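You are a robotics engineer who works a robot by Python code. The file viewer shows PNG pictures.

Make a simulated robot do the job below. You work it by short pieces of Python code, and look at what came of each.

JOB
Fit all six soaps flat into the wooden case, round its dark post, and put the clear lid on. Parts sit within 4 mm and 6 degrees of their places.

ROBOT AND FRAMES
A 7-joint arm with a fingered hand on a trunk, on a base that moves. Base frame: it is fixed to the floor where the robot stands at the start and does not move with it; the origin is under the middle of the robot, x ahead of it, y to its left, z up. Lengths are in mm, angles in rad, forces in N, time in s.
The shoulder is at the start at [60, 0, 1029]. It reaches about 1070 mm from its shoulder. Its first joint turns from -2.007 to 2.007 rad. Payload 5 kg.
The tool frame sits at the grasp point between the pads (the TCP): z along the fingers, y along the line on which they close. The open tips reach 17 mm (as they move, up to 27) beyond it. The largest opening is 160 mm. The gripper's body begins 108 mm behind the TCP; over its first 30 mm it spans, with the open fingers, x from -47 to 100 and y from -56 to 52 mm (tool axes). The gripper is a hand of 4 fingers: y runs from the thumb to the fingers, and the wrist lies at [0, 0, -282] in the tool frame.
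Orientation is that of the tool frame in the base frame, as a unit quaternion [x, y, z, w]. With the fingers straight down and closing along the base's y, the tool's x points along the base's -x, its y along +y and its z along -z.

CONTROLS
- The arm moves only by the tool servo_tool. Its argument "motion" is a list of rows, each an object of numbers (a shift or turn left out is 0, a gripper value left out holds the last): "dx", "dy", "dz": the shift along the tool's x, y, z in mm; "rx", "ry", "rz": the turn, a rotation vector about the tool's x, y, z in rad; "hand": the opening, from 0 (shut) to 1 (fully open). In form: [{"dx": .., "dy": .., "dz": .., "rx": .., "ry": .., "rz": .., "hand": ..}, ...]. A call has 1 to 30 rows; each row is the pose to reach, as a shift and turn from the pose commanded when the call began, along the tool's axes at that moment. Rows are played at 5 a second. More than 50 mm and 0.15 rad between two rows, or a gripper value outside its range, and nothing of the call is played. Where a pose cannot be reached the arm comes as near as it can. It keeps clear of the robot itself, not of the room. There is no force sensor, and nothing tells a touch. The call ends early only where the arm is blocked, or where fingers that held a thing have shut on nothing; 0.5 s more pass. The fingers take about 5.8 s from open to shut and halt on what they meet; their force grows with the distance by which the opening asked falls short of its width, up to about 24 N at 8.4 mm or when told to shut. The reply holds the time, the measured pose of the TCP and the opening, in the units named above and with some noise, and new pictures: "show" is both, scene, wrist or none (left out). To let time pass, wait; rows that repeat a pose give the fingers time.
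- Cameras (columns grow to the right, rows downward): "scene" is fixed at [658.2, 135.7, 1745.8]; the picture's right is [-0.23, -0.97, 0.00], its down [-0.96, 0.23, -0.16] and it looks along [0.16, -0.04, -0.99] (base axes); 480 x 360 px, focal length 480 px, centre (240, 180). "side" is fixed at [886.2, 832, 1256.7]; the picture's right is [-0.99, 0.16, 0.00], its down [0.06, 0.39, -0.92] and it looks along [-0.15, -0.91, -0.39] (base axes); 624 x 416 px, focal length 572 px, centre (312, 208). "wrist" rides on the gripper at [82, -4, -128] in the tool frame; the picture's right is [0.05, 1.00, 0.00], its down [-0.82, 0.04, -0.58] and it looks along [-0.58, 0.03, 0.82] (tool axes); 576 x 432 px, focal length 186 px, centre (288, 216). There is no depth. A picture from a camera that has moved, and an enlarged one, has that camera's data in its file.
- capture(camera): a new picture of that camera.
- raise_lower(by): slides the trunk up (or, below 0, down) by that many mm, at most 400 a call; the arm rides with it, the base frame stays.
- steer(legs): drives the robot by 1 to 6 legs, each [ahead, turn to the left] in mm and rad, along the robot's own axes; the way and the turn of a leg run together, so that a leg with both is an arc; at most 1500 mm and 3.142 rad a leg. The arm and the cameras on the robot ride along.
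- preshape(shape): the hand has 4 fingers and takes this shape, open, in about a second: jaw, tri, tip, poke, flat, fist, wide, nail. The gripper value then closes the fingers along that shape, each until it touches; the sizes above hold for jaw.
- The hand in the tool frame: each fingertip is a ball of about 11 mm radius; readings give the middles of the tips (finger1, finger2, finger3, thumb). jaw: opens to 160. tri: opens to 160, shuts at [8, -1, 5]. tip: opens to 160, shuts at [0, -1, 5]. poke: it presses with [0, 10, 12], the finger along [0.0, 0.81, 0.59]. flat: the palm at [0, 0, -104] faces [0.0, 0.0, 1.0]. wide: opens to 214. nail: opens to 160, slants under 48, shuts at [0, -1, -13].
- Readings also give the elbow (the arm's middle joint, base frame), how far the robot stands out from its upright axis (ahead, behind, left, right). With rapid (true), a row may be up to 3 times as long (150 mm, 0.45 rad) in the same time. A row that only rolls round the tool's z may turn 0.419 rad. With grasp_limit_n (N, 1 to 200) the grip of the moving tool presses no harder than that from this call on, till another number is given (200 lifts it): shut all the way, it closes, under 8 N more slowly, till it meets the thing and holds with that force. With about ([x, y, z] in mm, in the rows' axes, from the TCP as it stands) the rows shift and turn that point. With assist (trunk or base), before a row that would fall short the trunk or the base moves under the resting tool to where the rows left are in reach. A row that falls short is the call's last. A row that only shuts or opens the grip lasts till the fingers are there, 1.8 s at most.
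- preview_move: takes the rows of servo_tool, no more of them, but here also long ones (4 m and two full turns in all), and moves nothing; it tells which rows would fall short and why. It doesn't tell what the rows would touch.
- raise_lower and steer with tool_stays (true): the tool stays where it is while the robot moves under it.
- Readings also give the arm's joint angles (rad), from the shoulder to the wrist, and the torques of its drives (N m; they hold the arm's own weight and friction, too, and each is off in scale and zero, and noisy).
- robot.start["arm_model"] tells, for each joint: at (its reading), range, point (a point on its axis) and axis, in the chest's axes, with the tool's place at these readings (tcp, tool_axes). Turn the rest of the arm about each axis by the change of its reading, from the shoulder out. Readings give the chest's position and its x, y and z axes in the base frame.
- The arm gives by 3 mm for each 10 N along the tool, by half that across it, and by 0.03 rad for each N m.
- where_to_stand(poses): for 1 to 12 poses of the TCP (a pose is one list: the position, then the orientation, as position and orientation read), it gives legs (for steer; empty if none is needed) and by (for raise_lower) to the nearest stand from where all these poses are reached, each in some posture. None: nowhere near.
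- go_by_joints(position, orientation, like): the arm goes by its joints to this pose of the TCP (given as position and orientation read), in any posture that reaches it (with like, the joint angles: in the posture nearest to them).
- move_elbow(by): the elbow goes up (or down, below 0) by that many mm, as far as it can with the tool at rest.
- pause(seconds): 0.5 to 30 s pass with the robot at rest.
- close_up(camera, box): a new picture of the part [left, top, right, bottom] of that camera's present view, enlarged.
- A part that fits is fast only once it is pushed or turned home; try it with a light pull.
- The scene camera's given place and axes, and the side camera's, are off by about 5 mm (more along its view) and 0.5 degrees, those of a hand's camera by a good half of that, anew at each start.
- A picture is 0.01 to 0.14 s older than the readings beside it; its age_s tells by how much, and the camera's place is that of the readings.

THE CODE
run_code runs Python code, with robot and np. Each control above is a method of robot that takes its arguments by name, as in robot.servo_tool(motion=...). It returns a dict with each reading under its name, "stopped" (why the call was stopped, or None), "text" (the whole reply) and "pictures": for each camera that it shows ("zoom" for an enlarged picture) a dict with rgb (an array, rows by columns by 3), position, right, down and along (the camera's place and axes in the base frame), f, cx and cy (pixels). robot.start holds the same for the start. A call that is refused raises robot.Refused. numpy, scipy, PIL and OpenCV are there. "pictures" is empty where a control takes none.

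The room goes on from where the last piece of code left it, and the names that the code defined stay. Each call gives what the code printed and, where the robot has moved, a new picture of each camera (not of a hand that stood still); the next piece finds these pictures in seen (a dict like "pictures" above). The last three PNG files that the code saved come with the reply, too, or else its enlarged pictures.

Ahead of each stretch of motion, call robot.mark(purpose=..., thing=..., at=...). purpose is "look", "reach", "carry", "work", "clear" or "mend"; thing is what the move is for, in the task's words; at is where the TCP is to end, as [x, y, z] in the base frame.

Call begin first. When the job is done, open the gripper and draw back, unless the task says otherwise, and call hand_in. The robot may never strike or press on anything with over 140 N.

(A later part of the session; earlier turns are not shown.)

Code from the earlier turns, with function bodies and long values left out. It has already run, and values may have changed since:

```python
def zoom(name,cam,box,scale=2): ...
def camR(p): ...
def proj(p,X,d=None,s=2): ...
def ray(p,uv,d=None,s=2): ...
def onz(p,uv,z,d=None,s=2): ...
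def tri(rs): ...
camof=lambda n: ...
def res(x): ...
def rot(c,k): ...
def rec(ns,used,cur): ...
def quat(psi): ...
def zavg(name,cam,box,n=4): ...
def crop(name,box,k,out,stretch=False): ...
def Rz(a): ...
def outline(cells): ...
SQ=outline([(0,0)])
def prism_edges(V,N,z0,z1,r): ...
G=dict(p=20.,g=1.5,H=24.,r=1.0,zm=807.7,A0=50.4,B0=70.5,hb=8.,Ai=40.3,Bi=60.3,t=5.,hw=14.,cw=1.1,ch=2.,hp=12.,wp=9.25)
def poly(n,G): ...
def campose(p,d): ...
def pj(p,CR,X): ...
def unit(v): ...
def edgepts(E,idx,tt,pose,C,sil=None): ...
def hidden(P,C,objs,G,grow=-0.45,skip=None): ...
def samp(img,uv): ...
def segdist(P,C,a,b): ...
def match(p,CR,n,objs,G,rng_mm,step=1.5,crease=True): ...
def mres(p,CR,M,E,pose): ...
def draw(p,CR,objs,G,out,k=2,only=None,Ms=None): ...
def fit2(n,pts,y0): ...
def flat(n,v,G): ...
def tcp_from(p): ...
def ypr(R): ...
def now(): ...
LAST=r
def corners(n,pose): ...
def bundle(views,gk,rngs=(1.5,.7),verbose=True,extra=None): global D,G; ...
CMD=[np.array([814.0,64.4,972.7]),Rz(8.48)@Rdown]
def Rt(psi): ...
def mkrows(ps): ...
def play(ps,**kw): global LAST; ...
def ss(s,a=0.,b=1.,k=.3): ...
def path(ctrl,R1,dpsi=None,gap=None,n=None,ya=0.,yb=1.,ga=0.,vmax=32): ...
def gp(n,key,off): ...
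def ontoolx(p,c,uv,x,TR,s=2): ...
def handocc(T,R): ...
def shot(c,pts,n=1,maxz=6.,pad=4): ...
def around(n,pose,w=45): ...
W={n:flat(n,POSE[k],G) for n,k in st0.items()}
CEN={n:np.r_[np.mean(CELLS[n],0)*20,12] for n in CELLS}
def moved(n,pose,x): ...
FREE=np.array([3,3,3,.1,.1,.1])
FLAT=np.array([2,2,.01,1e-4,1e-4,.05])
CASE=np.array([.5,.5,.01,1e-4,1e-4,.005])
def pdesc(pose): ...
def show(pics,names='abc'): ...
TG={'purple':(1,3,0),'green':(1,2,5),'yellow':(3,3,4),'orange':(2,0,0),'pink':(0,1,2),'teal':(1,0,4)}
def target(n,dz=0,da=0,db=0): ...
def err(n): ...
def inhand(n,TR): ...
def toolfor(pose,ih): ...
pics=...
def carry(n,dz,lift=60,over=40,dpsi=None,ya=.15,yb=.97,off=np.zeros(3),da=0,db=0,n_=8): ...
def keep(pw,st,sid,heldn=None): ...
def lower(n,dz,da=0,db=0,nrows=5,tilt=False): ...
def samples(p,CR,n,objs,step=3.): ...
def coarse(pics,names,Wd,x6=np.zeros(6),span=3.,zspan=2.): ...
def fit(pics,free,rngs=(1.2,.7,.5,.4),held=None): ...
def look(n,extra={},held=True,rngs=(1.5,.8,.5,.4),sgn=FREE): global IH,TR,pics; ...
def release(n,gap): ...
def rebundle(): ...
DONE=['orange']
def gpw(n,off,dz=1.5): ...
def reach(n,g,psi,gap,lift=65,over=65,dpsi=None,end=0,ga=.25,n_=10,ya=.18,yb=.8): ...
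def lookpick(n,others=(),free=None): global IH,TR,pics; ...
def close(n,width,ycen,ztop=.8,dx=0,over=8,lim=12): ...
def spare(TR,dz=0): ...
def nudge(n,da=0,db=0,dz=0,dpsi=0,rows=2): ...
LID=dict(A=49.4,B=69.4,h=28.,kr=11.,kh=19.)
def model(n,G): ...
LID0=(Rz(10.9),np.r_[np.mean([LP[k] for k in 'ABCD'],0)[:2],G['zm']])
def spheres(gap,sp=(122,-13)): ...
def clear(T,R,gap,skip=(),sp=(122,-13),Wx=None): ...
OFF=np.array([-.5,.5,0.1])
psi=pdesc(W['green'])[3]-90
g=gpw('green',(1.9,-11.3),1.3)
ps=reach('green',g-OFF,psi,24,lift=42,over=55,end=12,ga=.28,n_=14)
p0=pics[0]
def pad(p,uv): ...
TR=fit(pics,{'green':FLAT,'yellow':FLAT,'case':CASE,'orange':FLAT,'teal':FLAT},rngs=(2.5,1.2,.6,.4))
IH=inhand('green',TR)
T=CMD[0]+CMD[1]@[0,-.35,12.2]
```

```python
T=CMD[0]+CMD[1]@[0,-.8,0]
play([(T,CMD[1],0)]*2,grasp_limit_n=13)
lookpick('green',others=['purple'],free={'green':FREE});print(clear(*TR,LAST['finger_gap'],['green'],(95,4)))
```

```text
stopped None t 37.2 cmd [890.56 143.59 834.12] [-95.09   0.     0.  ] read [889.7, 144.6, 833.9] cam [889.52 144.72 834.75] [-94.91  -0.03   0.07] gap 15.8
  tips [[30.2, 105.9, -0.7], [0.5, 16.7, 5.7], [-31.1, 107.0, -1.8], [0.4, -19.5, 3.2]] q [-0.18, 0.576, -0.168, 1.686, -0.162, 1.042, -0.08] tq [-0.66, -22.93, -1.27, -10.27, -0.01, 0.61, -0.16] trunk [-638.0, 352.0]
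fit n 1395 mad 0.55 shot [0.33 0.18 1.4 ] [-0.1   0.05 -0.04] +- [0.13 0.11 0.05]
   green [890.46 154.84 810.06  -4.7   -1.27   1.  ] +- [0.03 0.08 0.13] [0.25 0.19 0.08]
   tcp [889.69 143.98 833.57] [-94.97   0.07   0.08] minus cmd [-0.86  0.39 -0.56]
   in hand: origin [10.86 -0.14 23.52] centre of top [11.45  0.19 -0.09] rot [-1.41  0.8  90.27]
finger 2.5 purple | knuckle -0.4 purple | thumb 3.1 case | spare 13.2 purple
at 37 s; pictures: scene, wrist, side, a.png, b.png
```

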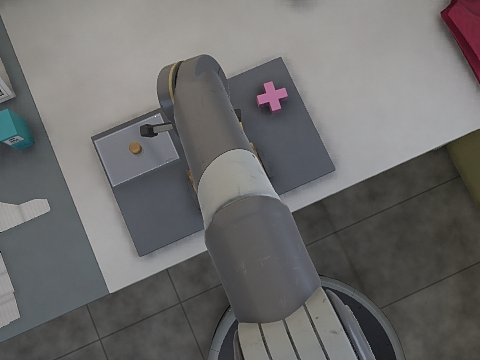

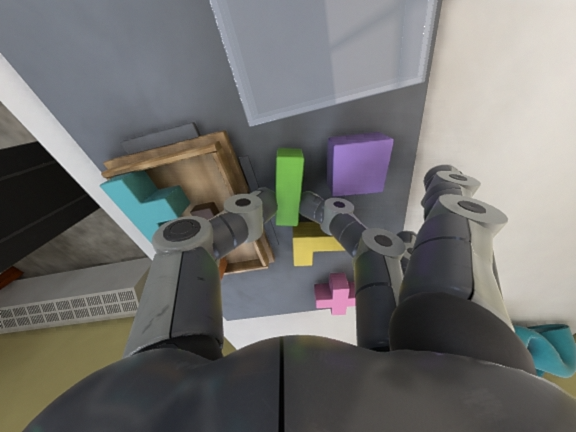

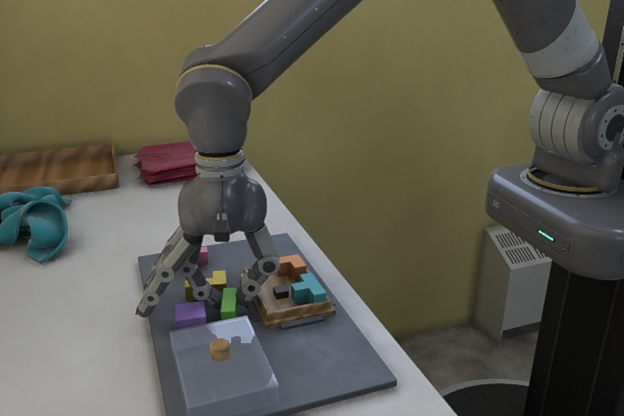

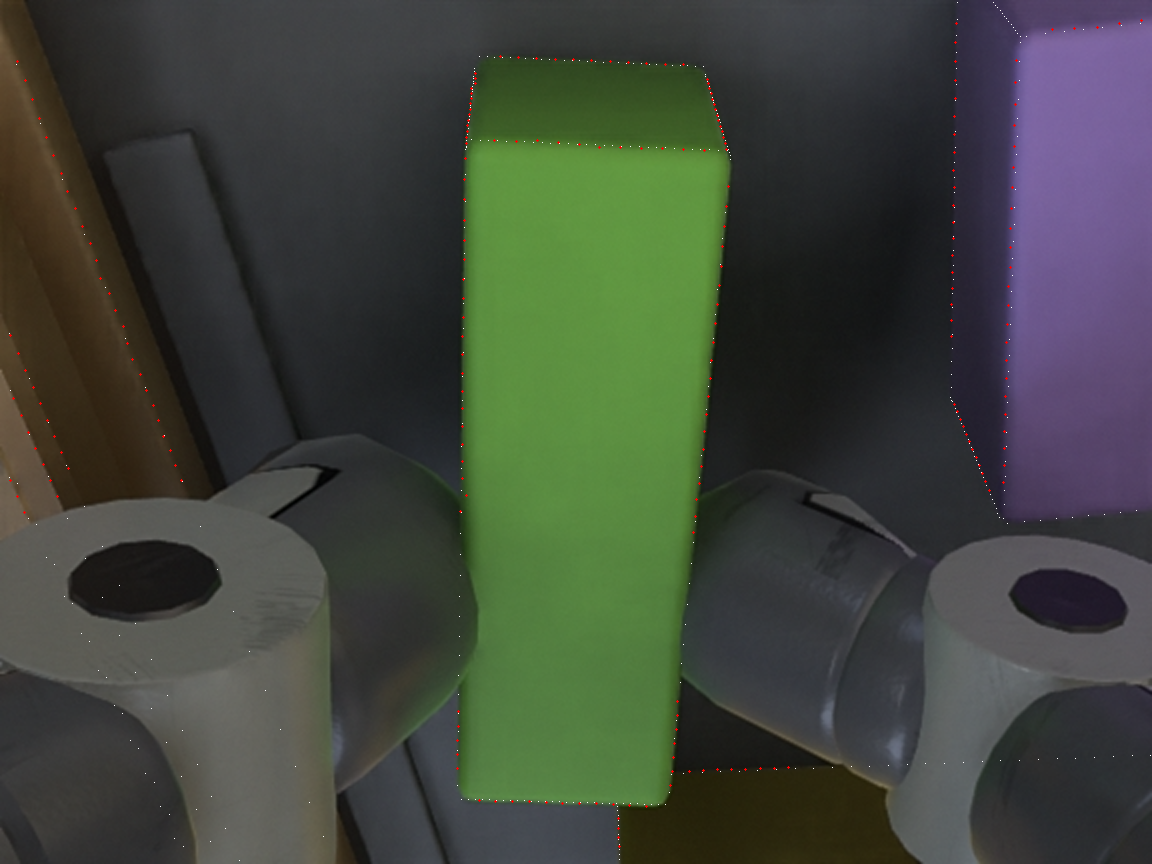

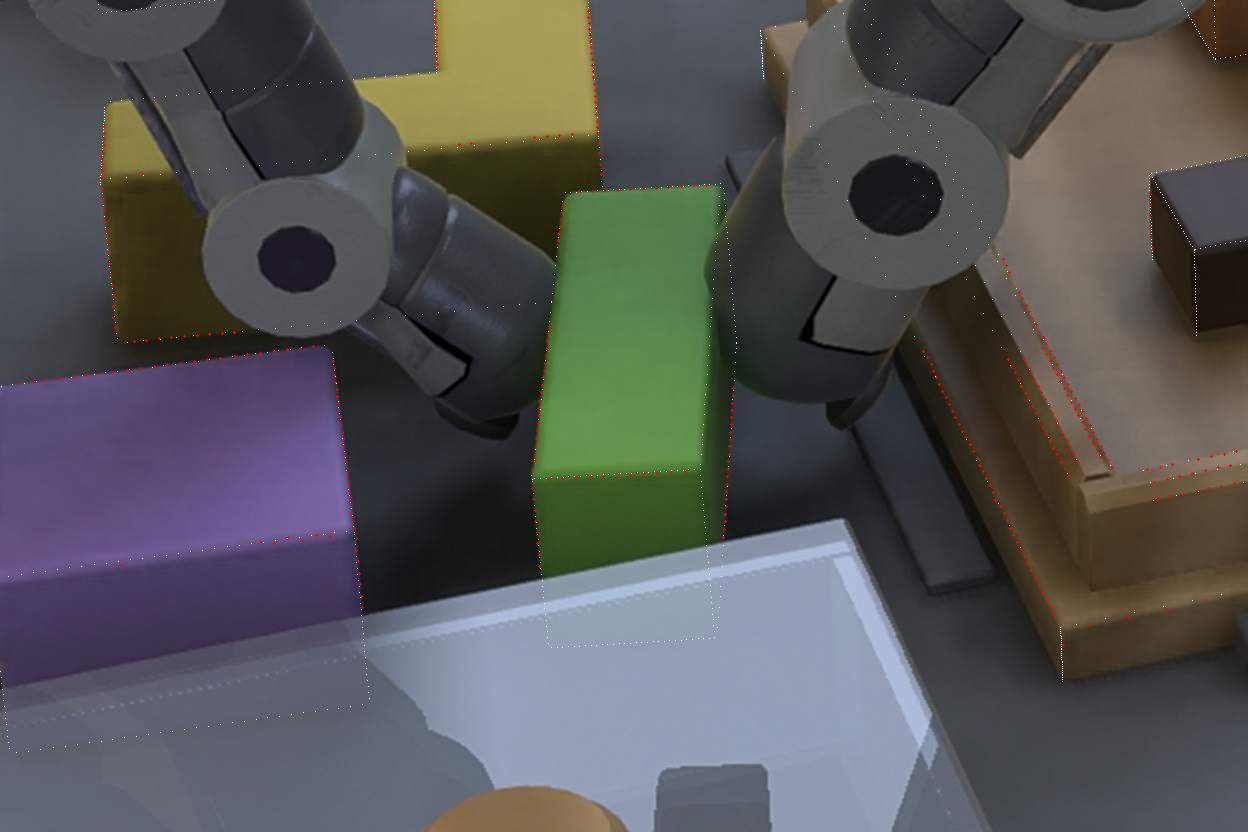

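```python
def piececlear(n,pose):
    V,_=poly(n,G) if n!='lid' else (SQ[0]*2*[LID['A'],LID['B']],0)
    P=np.array([np.r_[a+(b-a)*t,z] for a,b in zip(V,np.roll(V,-1,0)) for t in np.linspace(0,1,12) for z in(0,6,12)])@pose[0].T+pose[1]
    Wd=dict(W);Wd.setdefault('lid',LID0);best=(1e9,'')
    for m,(Ro,To) in Wd.items():
        if m==n: continue
        q=(P-To)@Ro
        for b in model(m,G)[1]: best=min(best,(round(float(np.linalg.norm(q-np.clip(q,b[:3],b[3:]),axis=1).min()),1),m))
    return best
def carry(n,dz,lift=70,over=25,dpsi=None,ya=.25,yb=.96,da=0,db=0,n_=10,go=True):
    T,R=toolfor(target(n,dz,da,db),IH);T=T-OFF
    ps=path([CMD[0]+[0,0,lift*.4],CMD[0]+[0,0,lift],T+[0,0,over],T+[0,0,over*.3],T],R,dpsi=dpsi,ya=ya,yb=yb,n=n_)
    pv=robot.preview_move(motion=mkrows(ps));assert 'every row is in reach' in pv['text'],pv['text']
    cl=[piececlear(n,(R_@IH[0],T_+R_@IH[1])) for T_,R_,_ in ps];print(len(ps),'rows',cl)
    assert min(c[0] for c in cl)>2.5
    if go:
        robot.mark(purpose='carry',thing=n+' soap' if n!='lid' else 'clear lid',at=[float(a) for a in T-[0,0,dz-6]]);play(ps)
    return ps
ps=carry('green',29,da=.5,db=2.)
look('green',extra={'teal':FLAT});err('teal')
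```

```text
21 rows [(13.0, 'yellow'), (13.0, 'yellow'), (13.0, 'yellow'), (13.2, 'yellow'), (18.7, 'yellow'), (27.4, 'yellow'), (35.8, 'lid'), (39.9, 'lid'), (40.3, 'lid'), (41.7, 'lid'), (44.8, 'case'), (38.1, 'teal'), (32.4, 'teal'), (27.1, 'teal'), (21.0, 'teal'), (16.0, 'teal'), (12.0, 'teal'), (9.0, 'teal'), (7.0, 'teal'), (5.5, 'teal'), (5.0, 'teal')]
stopped None t 41.7 cmd [821.61 174.85 869.12] [10.57  0.52  1.54] read [822.4, 175.0, 868.7] cam [822.48 174.85 869.29] [10.6   0.42  1.72] gap 15.8
  tips [[30.3, 94.3, 3.9], [0.5, 16.7, 5.7], [-30.0, 94.6, 4.4], [0.4, -19.5, 3.2]] q [0.038, 0.417, 0.204, 1.843, -0.372, 1.073, -1.695] tq [-0.81, -18.88, 1.15, -11.03, 0.24, 0.61, -0.1] trunk [-638.0, 352.0]
fit n 1181 mad 0.53 shot [ 0.97 -0.05  0.46] [-0.05  0.03 -0.05] +- [0.24 0.27 0.13]
   green [810.94 173.71 845.62 100.87  -0.31   0.3 ] +- [0.16 0.09 0.12] [0.3  0.36 0.13]
   case [809.35 120.43 809.5   10.79   0.    -0.  ] +- [0.06 0.06 0.01] [0.01 0.01 0.08]
   teal [773.15 144.94 817.45 101.22  -0.33   0.08] +- [0.11 0.09 0.01] [0.01 0.01 0.13]
   tcp [822.35 175.75 868.82] [10.55  0.41  1.78] minus cmd [ 0.74  0.9  -0.3 ]
   in hand [10.91 -0.22 23.53] change [ 0.05 -0.08  0.01] [ 0.19  0.11 -0.04]
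   err green a,b,z [ 1.52  1.95 28.64] rot [-0.25  0.36  0.07]
   err teal a,b,z [-0.91  0.83  0.47] rot [-0.31  0.15  0.43]
at 42 s; pictures: scene, wrist, side, a.png, b.png
```

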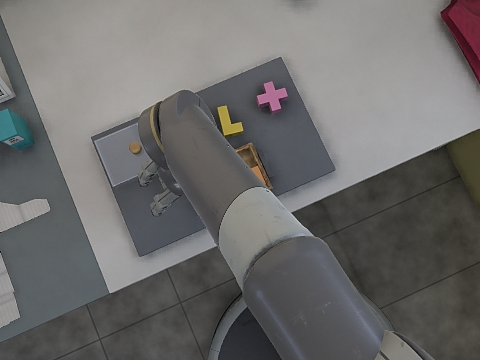

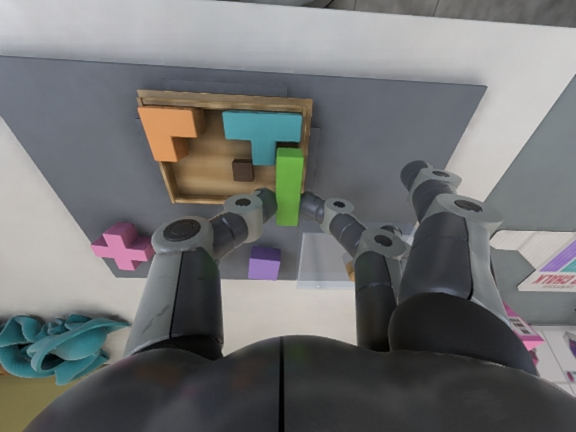

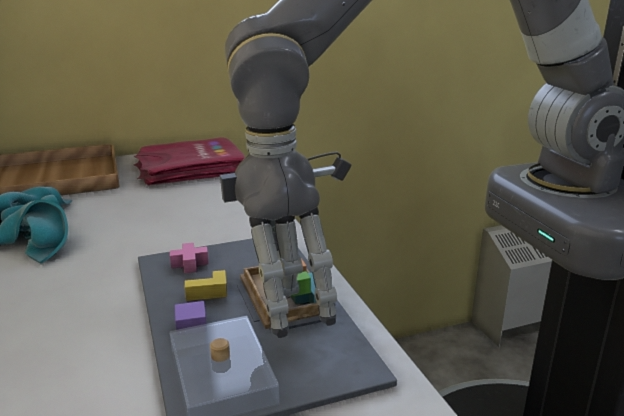

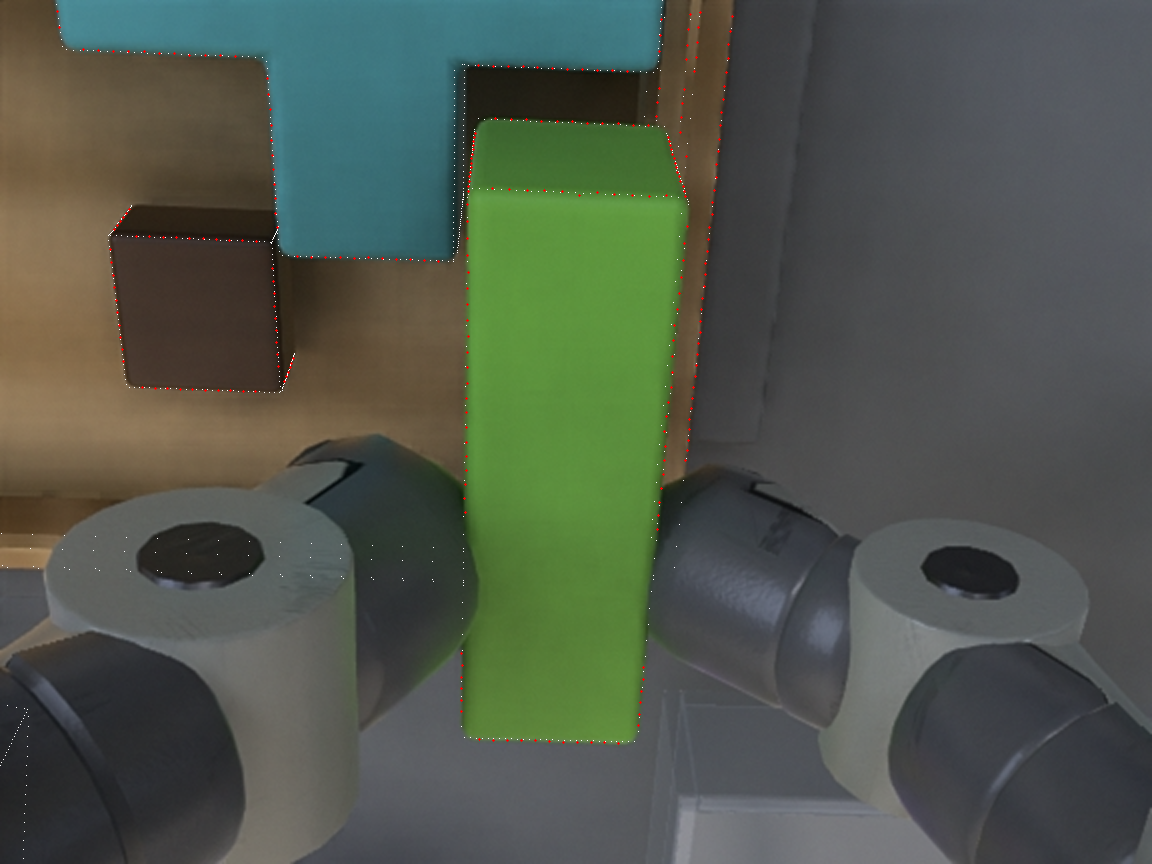

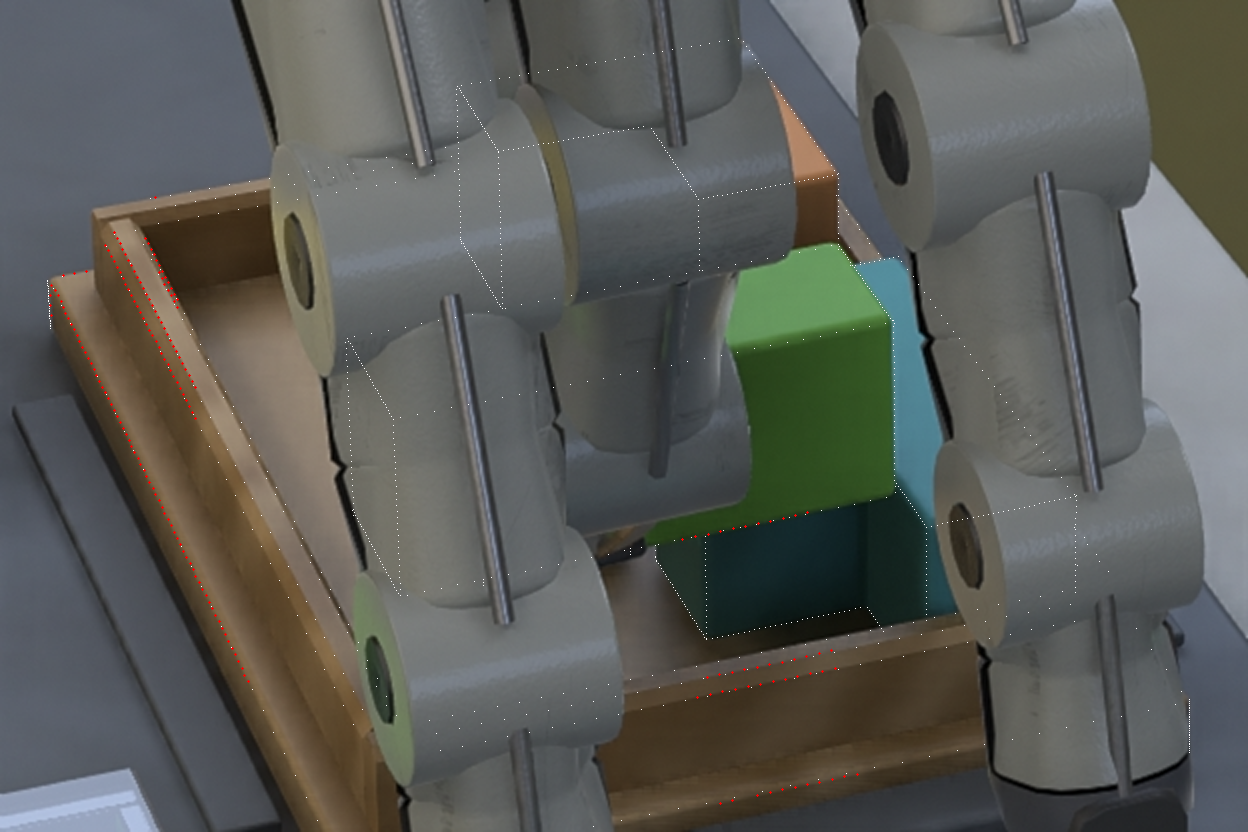

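```python
def via(n,pts,tilt=False,dyaw=0):
    c=CEN[n]*[1,1,0];dR=Rz(dyaw)@target(n)[0]@W[n][0].T
    if not tilt: dR=Rz(np.degrees(np.arctan2(dR[1,0]-dR[0,1],dR[0,0]+dR[1,1])))
    ps=[]
    for da,db,dz in pts:
        pose=target(n,dz,da,db);Tn=pose[1]+pose[0]@c-dR@(W[n][1]+W[n][0]@c-TR[0]);ps.append((CMD[0]+Tn-TR[0],dR@CMD[1],None))
    print('end:',clear(Tn,dR@TR[1],LAST['finger_gap'],[n],(95,4)))
    robot.mark(purpose='carry',thing=n+' soap' if n!='lid' else 'clear lid',at=[float(a) for a in ps[-1][0]])
    return play(ps)
via('green',[(1.0,1.8,26.5),(.6,1.6,22.5),(.1,.9,18.5),(-.2,.4,15.5),(-.2,.4,12.5),(-.1,.5,10),(.4,.8,8),(.8,1.1,7)])
look('green',extra={'teal':FLAT});err('teal')
```

```text
end: finger 1.0 case | knuckle 28.0 case | thumb 4.0 case | spare 11.7 lid
stopped None t 43.7 cmd [821.06 173.87 847.48] [10.5   0.53  1.54] read [821.9, 173.8, 848.5] cam [822.56 173.09 848.08] [10.47  0.34  1.79] gap 15.8
  tips [[30.3, 94.3, 3.9], [0.5, 16.7, 5.7], [-30.0, 94.6, 4.4], [0.4, -19.5, 3.2]] q [0.037, 0.447, 0.202, 1.861, -0.363, 1.019, -1.672] tq [0.16, -19.33, 1.32, -10.33, 0.07, 0.53, -0.11] trunk [-638.0, 352.0]
fit n 1095 mad 0.56 shot [ 1.63  0.02 -0.4 ] [ 0.01 -0.02 -0.12] +- [0.22 0.27 0.13]
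   green [810.76 172.87 825.19 100.76   0.21   0.13] +- [0.22 0.11 0.3 ] [0.41 0.42 0.14]
   case [809.41 120.46 809.5   10.78   0.    -0.  ] +- [0.08 0.06 0.01] [0.01 0.01 0.09]
   teal [773.23 144.98 817.45 101.19  -0.33   0.08] +- [0.13 0.09 0.01] [0.01 0.01 0.14]
   tcp [821.99 174.68 848.45] [10.38  0.42  1.8 ] minus cmd [0.93 0.81 0.98]
   in hand [10.68 -0.06 23.59] change [-0.23  0.15  0.06] [-0.48 -0.29 -0.08]
   err green a,b,z [1.11 1.13 8.21] rot [ 0.24  0.09 -0.02]
   err teal a,b,z [-0.9   0.83  0.46] rot [-0.31  0.15  0.41]
at 44 s; pictures: scene, wrist, side, a.png, b.png
```

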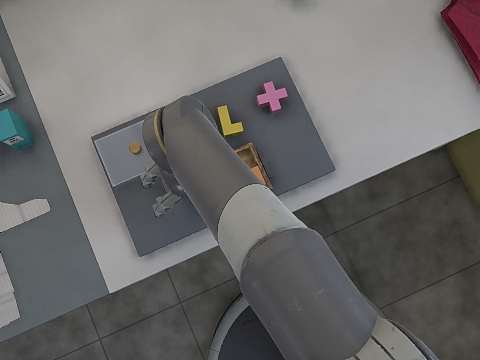

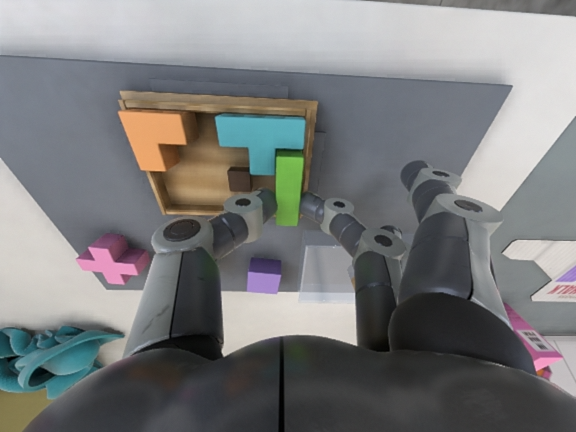

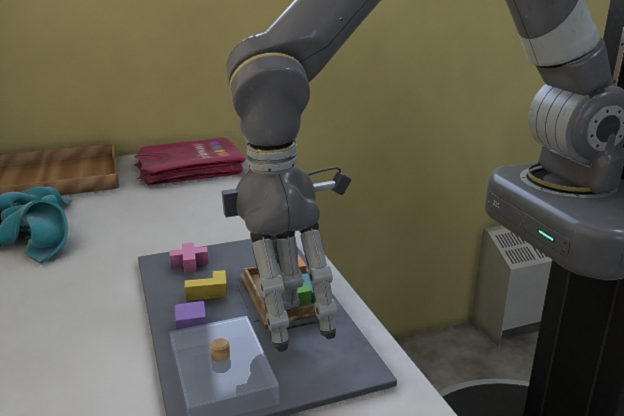

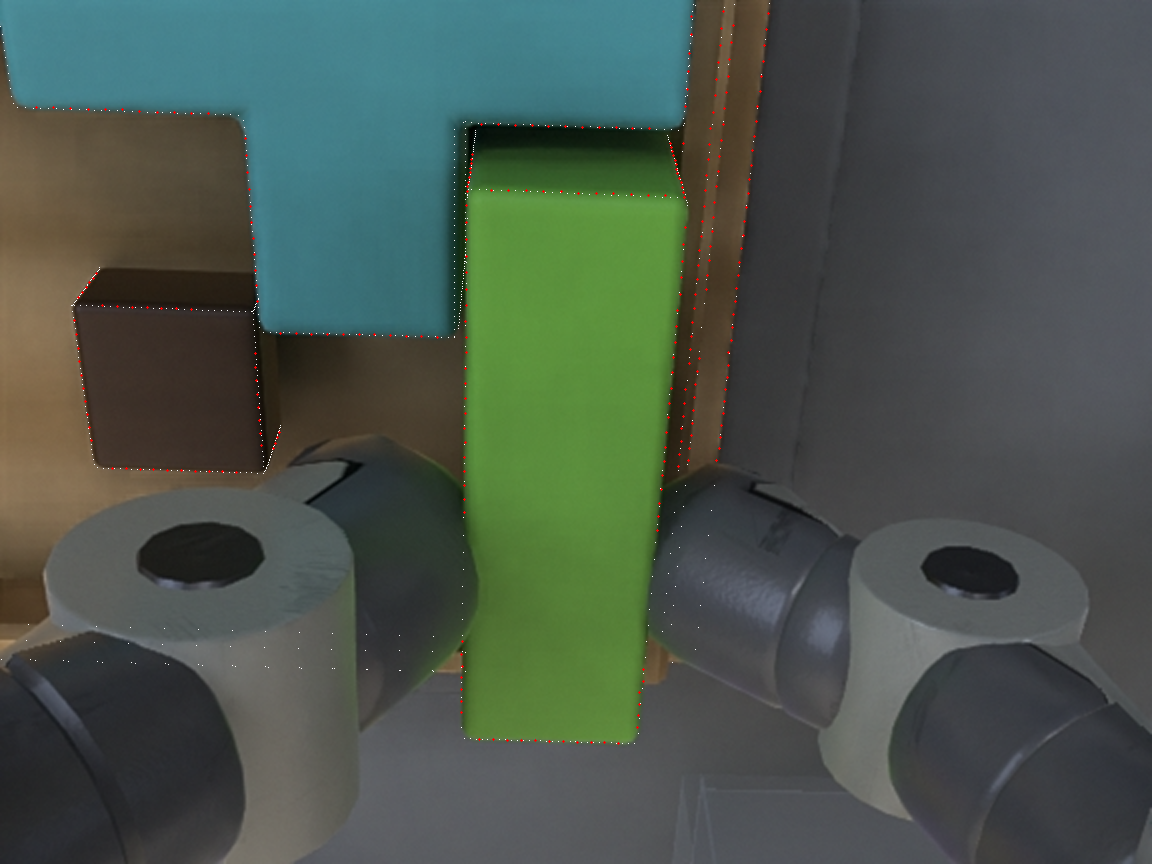

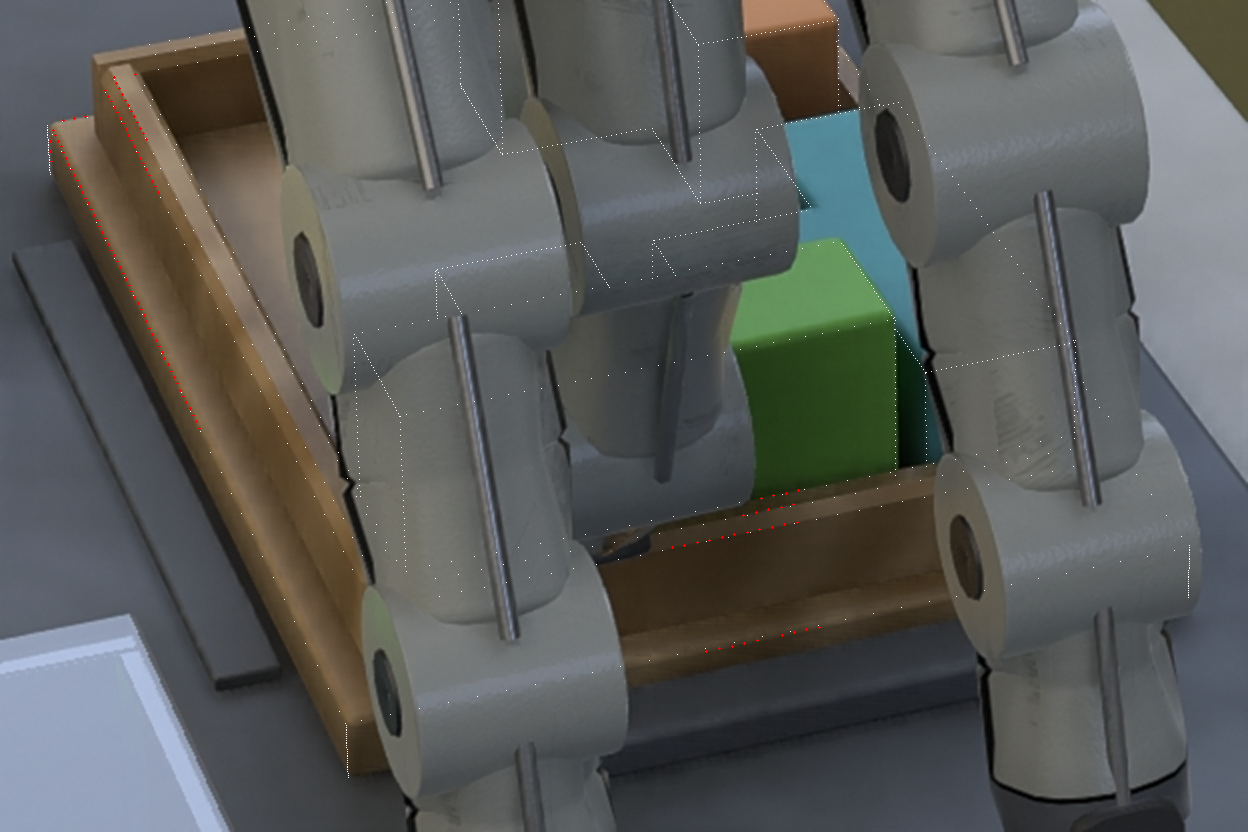

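```python
release('green',26);DONE.append('green')
print(clear(*TR,LAST['finger_gap']))
psi=pdesc(W['purple'])[3]-90
for o in(10,7): 
    g=gpw('purple',(10,o),1.5);print(clear(g,Rt(psi),50,['purple']),'||',clear(g,Rt(psi),35,['purple'],(95,4)))
R,T=target('purple',7,.8,-.8);T=T+R@[10,10,G['H']];print(clear(T,Rt(10.8),35,['purple'],(95,4)),'||',clear(T,Rt(10.8),46,['purple']))
print(clear(T,Rt(-169.2),35,['purple'],(95,4)),'||',clear(T,Rt(-169.2),46,['purple']))
```

```text
stopped None t 45.0 cmd [821.06 173.87 847.48] [10.5   0.53  1.54] read [822.0, 173.7, 848.7] cam [822.62 173.02 848.11] [10.46  0.36  1.77] gap 26.4
  tips [[30.0, 118.4, -9.1], [-0.2, 22.9, 6.2], [-30.1, 115.7, -8.4], [0.1, -24.9, 4.5]] q [0.038, 0.447, 0.202, 1.861, -0.363, 1.019, -1.672] tq [-0.05, -19.66, 1.16, -10.15, 0.23, 0.63, -0.17] trunk [-638.0, 352.0]
fit n 1152 mad 0.53 shot [ 1.5   0.24 -0.12] [-0.02 -0.04 -0.1 ] +- [0.17 0.21 0.1 ]
   green [811.1  172.53 816.52 100.6    0.5   -1.48] +- [0.21 0.19 0.39] [0.94 0.52 0.11]
   case [809.35 120.52 809.5   10.81   0.    -0.  ] +- [0.04 0.05 0.01] [0.01 0.01 0.04]
   tcp [822.34 174.6  848.35] [10.4   0.44  1.8 ] minus cmd [1.28 0.73 0.87]
   err green a,b,z [ 1.46  0.67 -0.46] rot [ 0.21 -1.55 -0.21]
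finger 4.0 green | knuckle 30.7 green | thumb -0.1 case | spare 21.2 lid
finger 39.6 lid | knuckle 41.4 lid | thumb 28.6 lid | spare 87.3 lid || finger 38.6 lid | knuckle 38.7 lid | thumb 29.4 lid | spare 60.5 lid
finger 42.5 lid | knuckle 44.0 lid | thumb 31.6 lid | spare 87.9 lid || finger 41.6 lid | knuckle 41.5 lid | thumb 32.4 lid | spare 61.4 lid
finger 7.8 case | knuckle 15.7 teal | thumb 3.4 case | spare -6.5 green || finger 4.0 case | knuckle 15.0 teal | thumb 6.2 case | spare 19.1 green
finger 1.9 case | knuckle 26.8 orange | thumb 3.2 case | spare 27.2 pink || finger 5.8 case | knuckle 31.0 orange | thumb 0.1 case | spare 35.4 pink
at 45 s; pictures: scene, wrist, side, a.png, b.png
```

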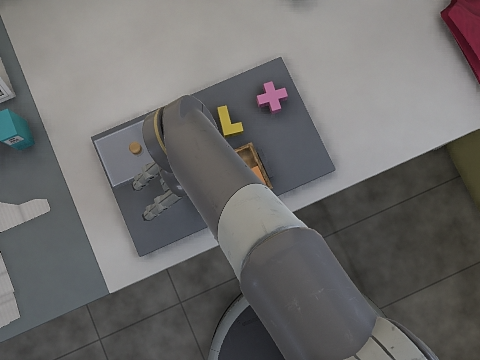

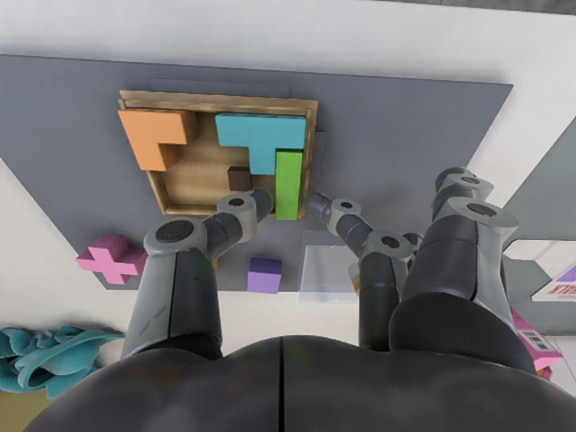

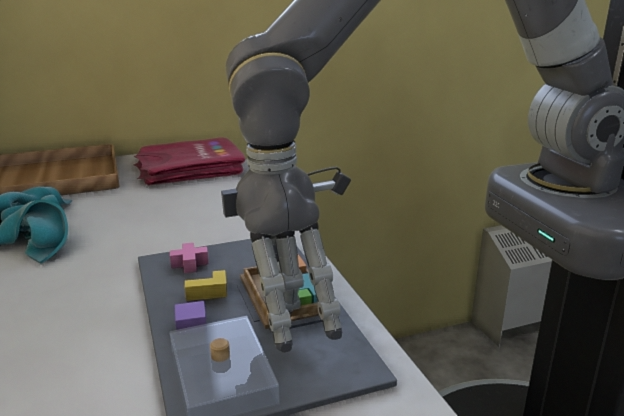

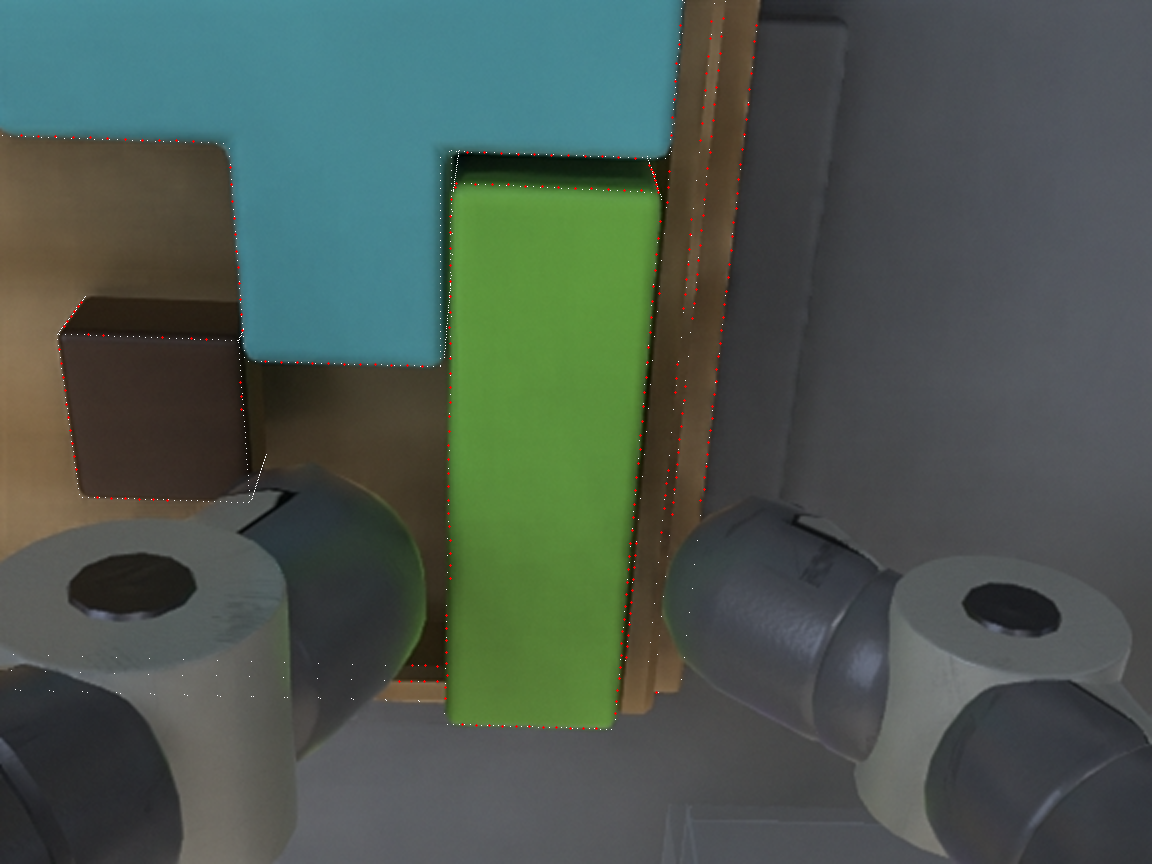

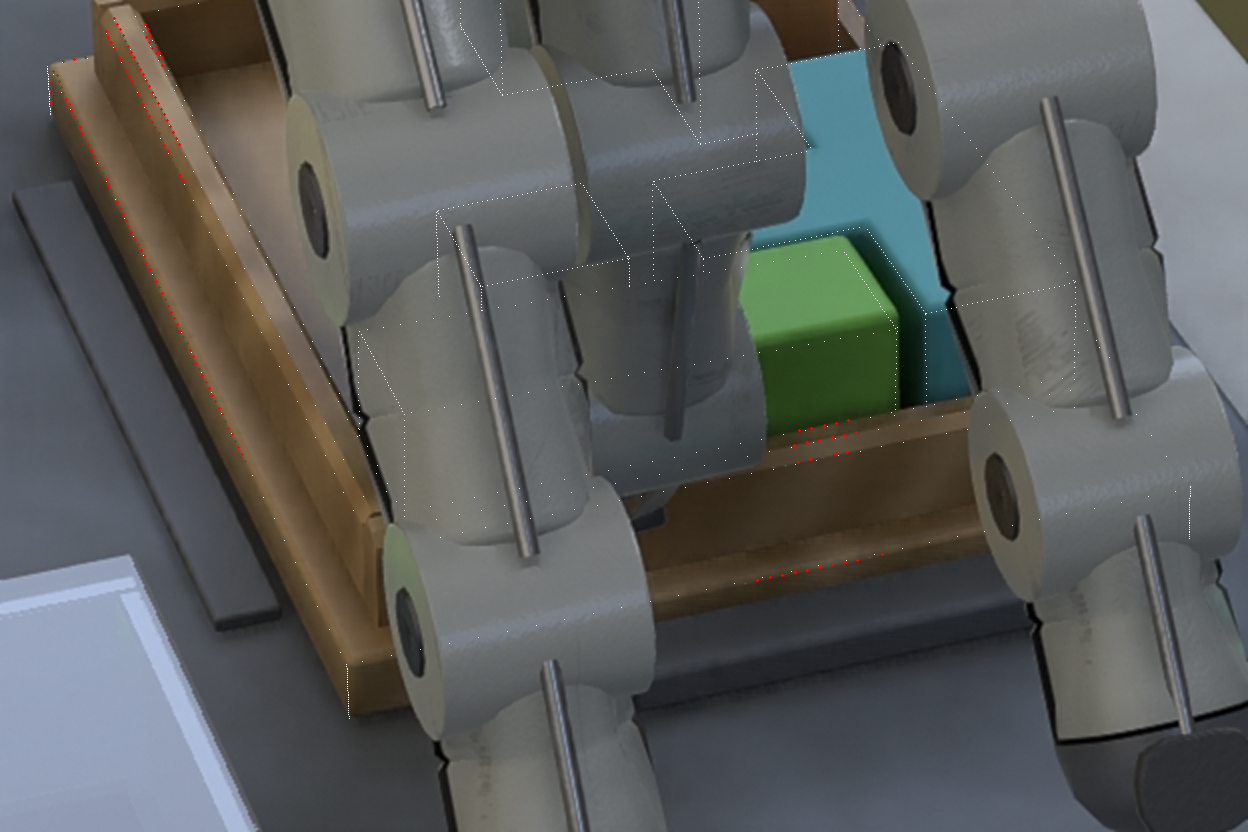

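```python
def settle(n):
    W[n]=(Rz(pdesc(W[n])[3]),np.r_[W[n][1][:2],G['zm']+8.])
for n in DONE: settle(n)
TG['purple']=(3,2,1)
OFF=np.array([-.5,.3,0.])
g=gpw('purple',(10,10),1.5)
ps=reach('purple',g-OFF,psi,50,lift=48,over=58,ga=.25,ya=.17,yb=.78)
for T,R,gg in ps[::2]: print(T,ypr(R)[0].round(0),clear(T,R,gg or 26))
play(ps)
lookpick('purple',others=['green','yellow'])
pics.append(shot('sd',corners('case',W['case']),n=2))
TR=fit(pics,{'green':FREE,'teal':FLAT,'orange':FLAT,'case':CASE});show([pics[0],pics[-1]])
for n in DONE: err(n)
```

```text
23 rows
[821.06 173.87 848.27] 10.0 finger 3.2 green | knuckle 29.9 green | thumb -0.2 case | spare 22.3 lid
[821.06 173.87 854.57] 10.0 finger 5.4 green | knuckle 32.5 green | thumb 6.1 case | spare 27.3 lid
[821.06 173.87 866.79] 8.0 finger 13.0 green | knuckle 39.7 green | thumb 14.5 green | spare 35.9 lid
[821.09 173.87 880.55] -6.0 finger 30.4 green | knuckle 53.0 lid | thumb 24.5 teal | spare 36.3 lid
[833.82 173.77 890.57] -22.0 finger 36.9 green | knuckle 56.9 lid | thumb 32.3 teal | spare 37.2 lid
[869.68 173.49 894.16] -38.0 finger 36.9 lid | knuckle 59.9 lid | thumb 42.5 green | spare 41.9 lid
[915.67 173.14 891.27] -54.0 finger 38.1 purple | knuckle 58.0 lid | thumb 48.0 green | spare 67.7 lid
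[939.97 172.95 881.79] -71.0 finger 30.7 purple | knuckle 56.0 lid | thumb 36.4 purple | spare 89.0 lid
[943.47 172.92 866.34] -84.0 finger 21.2 purple | knuckle 47.9 purple | thumb 21.7 purple | spare 94.5 lid
[943.47 172.92 849.77] -86.0 finger 9.4 purple | knuckle 36.1 purple | thumb 9.0 purple | spare 90.5 lid
[943.47 172.92 838.45] -86.0 finger 5.9 purple | knuckle 30.4 purple | thumb 4.8 purple | spare 88.3 lid
[943.47 172.92 834.62] -86.0 finger 5.9 purple | knuckle 29.2 purple | thumb 4.8 purple | spare 87.9 lid
stopped None t 50.0 cmd [943.47 172.92 834.62] [-85.79   0.     0.  ] read [945.2, 174.2, 834.2] cam [942.7  172.93 833.64] [-85.86   0.07   0.41] gap 50.9
  tips [[30.3, 124.4, -14.5], [0.0, 35.3, 5.5], [-29.4, 124.9, -15.5], [-0.2, -36.8, 4.5]] q [-0.169, 0.709, -0.131, 1.447, -0.215, 1.169, -0.232] tq [-0.17, -25.82, -1.22, -10.71, 0.11, 0.53, -0.13] trunk [-638.0, 352.0]
fit n 1450 mad 0.74 shot [ 0.61 -0.57 -0.62] [-0.06 -0.19 -0.15] +- [0.09 0.11 0.07]
   tcp [943.71 174.01 833.72] [-85.87   0.15   0.18] minus cmd [ 0.25  1.09 -0.9 ]
   in hand: origin [-10.82 -10.72  24.22] centre of top [-0.73 -0.8   0.6 ] rot [-0.17 -0.16 90.08]
fit n 2364 mad 0.62 shot [ 0.57 -0.45 -0.52] [-0.09 -0.2  -0.11] +- [0.11 0.12 0.09]
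   green [810.26 171.6  817.41 100.86  -1.33  -0.25] +- [0.07 0.09 0.08] [0.36 0.15 0.1 ]
   teal [773.25 144.94 817.5  101.13  -0.     0.  ] +- [0.05 0.07 0.01] [0.01 0.01 0.13]
   orange [ 788.32   65.37  817.5  -169.72    0.      0.  ] +- [0.05 0.13 0.01] [0.01 0.01 0.23]
   case [809.34 120.32 809.5   10.82   0.    -0.  ] +- [0.03 0.04 0.01] [0.01 0.01 0.03]
   tcp [943.69 173.91 833.67] [-85.83   0.18   0.2 ] minus cmd [ 0.22  0.99 -0.95]
   err orange a,b,z [-0.84  0.    0.52] rot [-0.    0.   -0.53]
   err teal a,b,z [-0.78  0.92  0.52] rot [-0.    0.    0.31]
   err green a,b,z [0.5  0.1  0.43] rot [-1.35  0.    0.05]
at 50 s; pictures: scene, wrist, side, a.png, b.png
```

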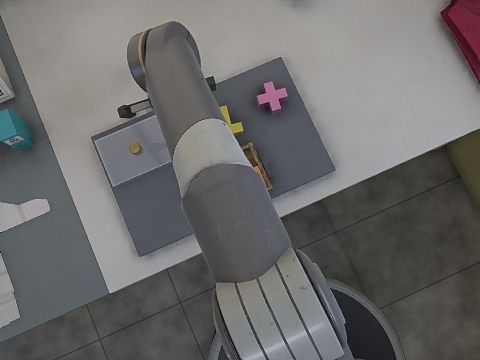

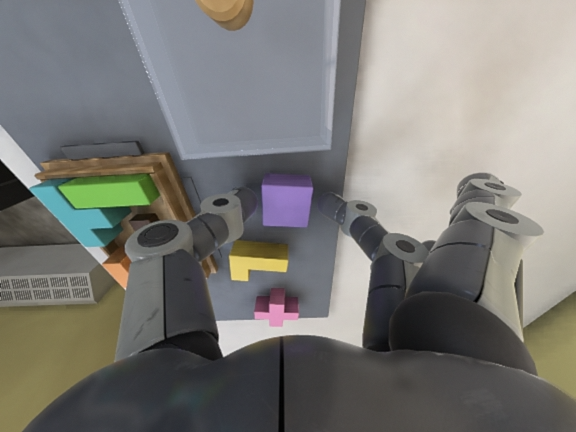

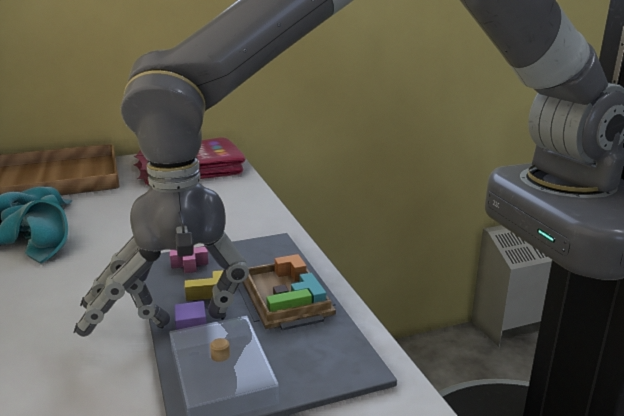

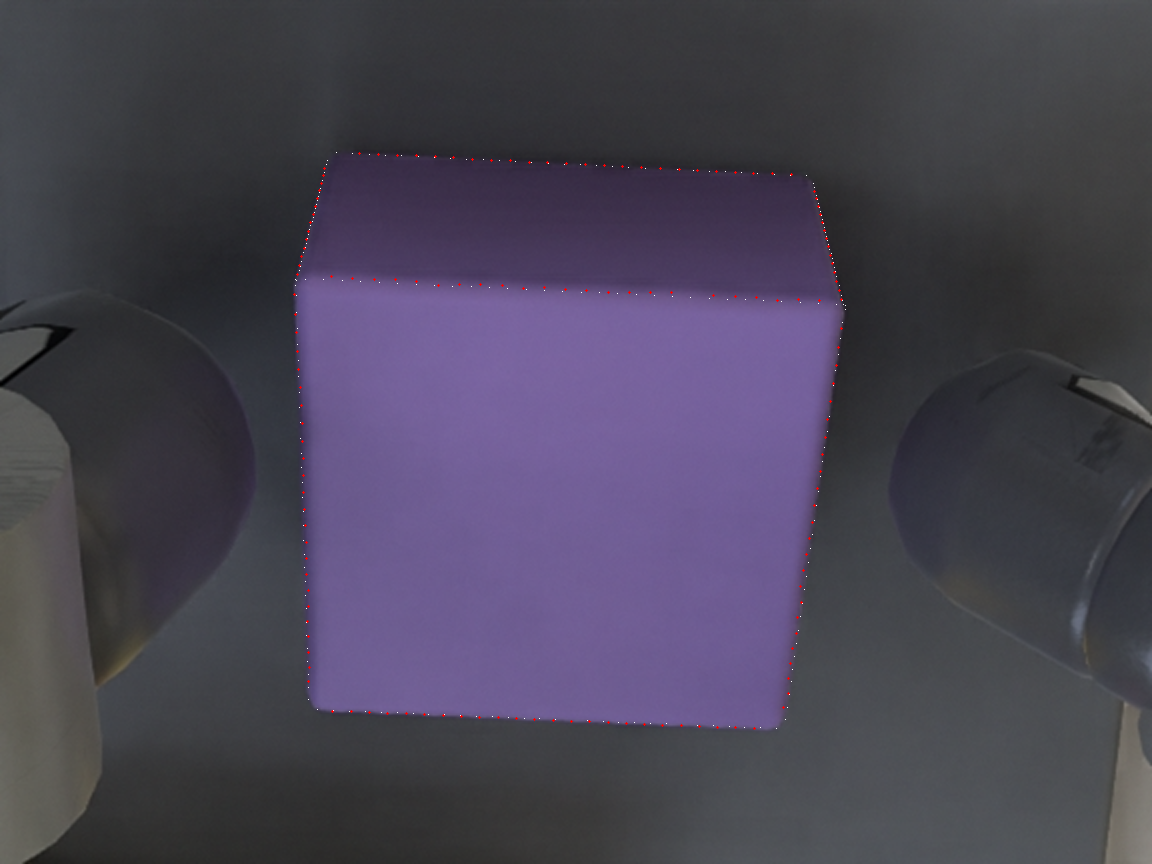

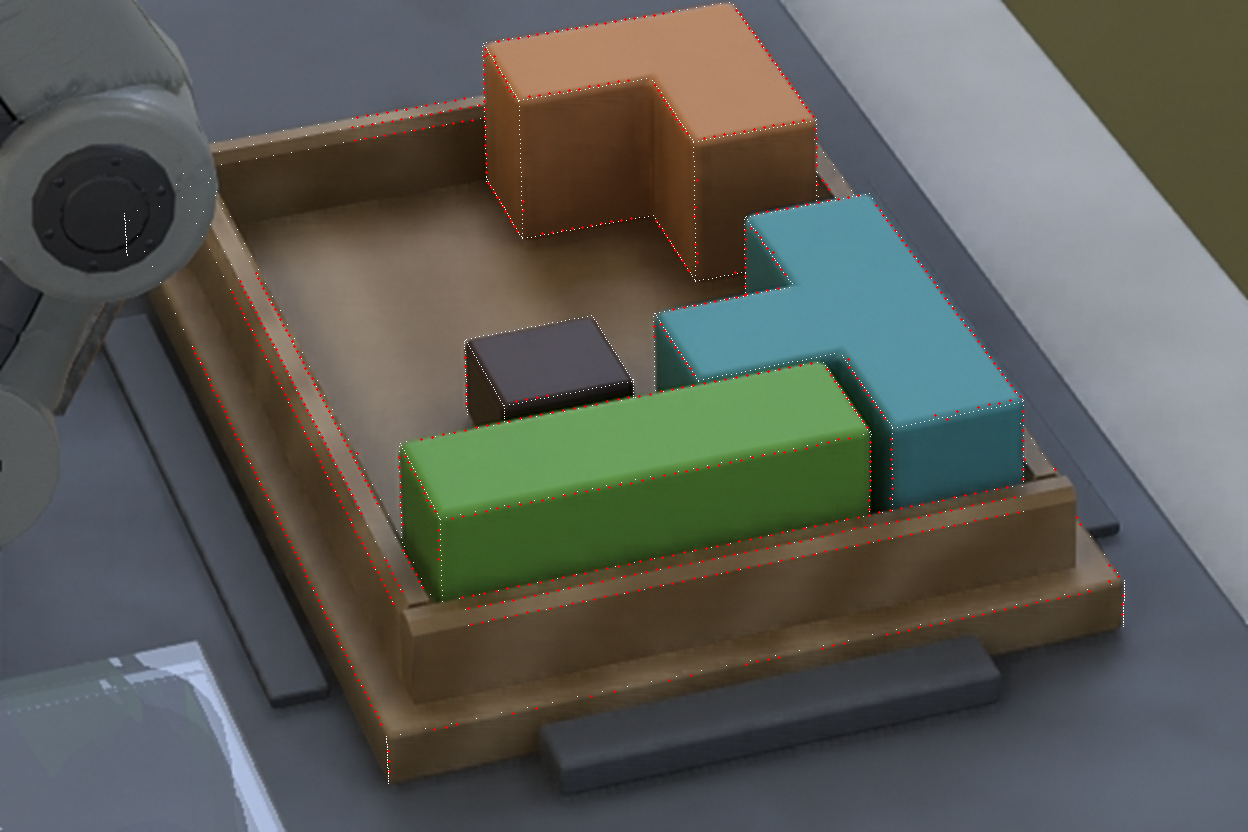

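```python
def settle(n):
    R,T=W[n];c=T+R@(CEN[n]*[1,1,0]+[0,0,G['H']-2]);R=Rz(pdesc(W[n])[3]);W[n]=(R,np.r_[(c-R@CEN[n])[:2],G['zm']+8.])
settle('green')
play([(CMD[0],CMD[1],0)],grasp_limit_n=13)
lookpick('purple',others=['yellow'],free={'purple':FREE})
assert 33<LAST['finger_gap']<39
ps=carry('purple',29,da=1.5,db=0,lift=65)
look('purple',extra={'orange':FLAT});err('orange')
```

```text
stopped None t 51.5 cmd [943.47 172.92 834.62] [-85.79   0.     0.  ] read [945.1, 174.0, 834.1] cam [942.7  172.73 833.64] [-85.86   0.07   0.41] gap 36.9
  tips [[29.8, 113.5, -6.7], [0.3, 26.7, 5.1], [-30.3, 114.3, -6.6], [-0.3, -30.7, 3.0]] q [-0.169, 0.709, -0.131, 1.447, -0.215, 1.168, -0.232] tq [0.18, -25.45, -1.75, -10.52, 0.07, 0.52, -0.11] trunk [-638.0, 352.0]
fit n 1039 mad 0.73 shot [ 0.52 -0.82 -0.27] [-0.05 -0.15 -0.08] +- [0.12 0.16 0.09]
   purple [934.43 162.39 809.94   4.01  -0.84  -0.34] +- [0.07 0.1  0.11] [0.27 0.26 0.19]
   tcp [943.51 173.77 833.31] [-85.84   0.14   0.24] minus cmd [ 0.04  0.85 -1.31]
   in hand: origin [-10.76  -9.78  23.38] centre of top [-0.37  0.04 -0.15] rot [-1.02 -0.51 89.85]
20 rows [(24.6, 'lid'), (24.6, 'lid'), (24.6, 'lid'), (24.9, 'lid'), (26.3, 'lid'), (30.7, 'lid'), (36.9, 'lid'), (44.2, 'lid'), (42.4, 'yellow'), (40.7, 'yellow'), (38.8, 'yellow'), (31.8, 'orange'), (25.5, 'orange'), (21.3, 'orange'), (17.0, 'orange'), (13.1, 'orange'), (9.9, 'orange'), (7.8, 'orange'), (6.5, 'orange'), (6.1, 'orange')]
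stopped None t 55.8 cmd [838.85  84.83 869.46] [-169.03    0.69   -0.91] read [838.3, 86.3, 869.9] cam [838.83  87.71 870.08] [-168.73    0.88   -0.82] gap 35.4
  tips [[30.7, 94.6, 5.1], [0.6, 26.8, 5.9], [-29.9, 96.7, 4.1], [-0.6, -29.1, 4.5]] q [-0.367, 0.419, -0.494, 1.89, -0.005, 1.026, 0.984] tq [-0.26, -18.65, -2.18, -10.35, 0.11, 0.45, -0.14] trunk [-638.0, 352.0]
fit n 2082 mad 0.48 shot [0.61 1.41 0.86] [-0.06 -0.03 -0.04] +- [0.32 0.17 0.08]
   purple [825.61  94.41 846.5  -78.86   0.76   0.  ] +- [0.05 0.1  0.1 ] [0.24 0.24 0.14]
   case [809.3  120.31 809.5   10.85   0.    -0.  ] +- [0.02 0.03 0.01] [0.01 0.01 0.03]
   orange [ 788.3    65.5   817.5  -169.64    0.     -0.  ] +- [0.05 0.06 0.01] [0.01 0.01 0.2 ]
   tcp [837.53  86.67 870.07] [-168.75    0.85   -0.89] minus cmd [-1.32  1.84  0.61]
   in hand [-10.61  -9.64  23.49] change [0.15 0.14 0.11] [ 0.59  0.12 -0.03]
   err purple a,b,z [ 1.18  1.6  29.42] rot [ 0.74 -0.14  0.29]
   err orange a,b,z [-0.83  0.15  0.53] rot [-0.    0.   -0.49]
at 56 s; pictures: scene, wrist, side, a.png, b.png
```

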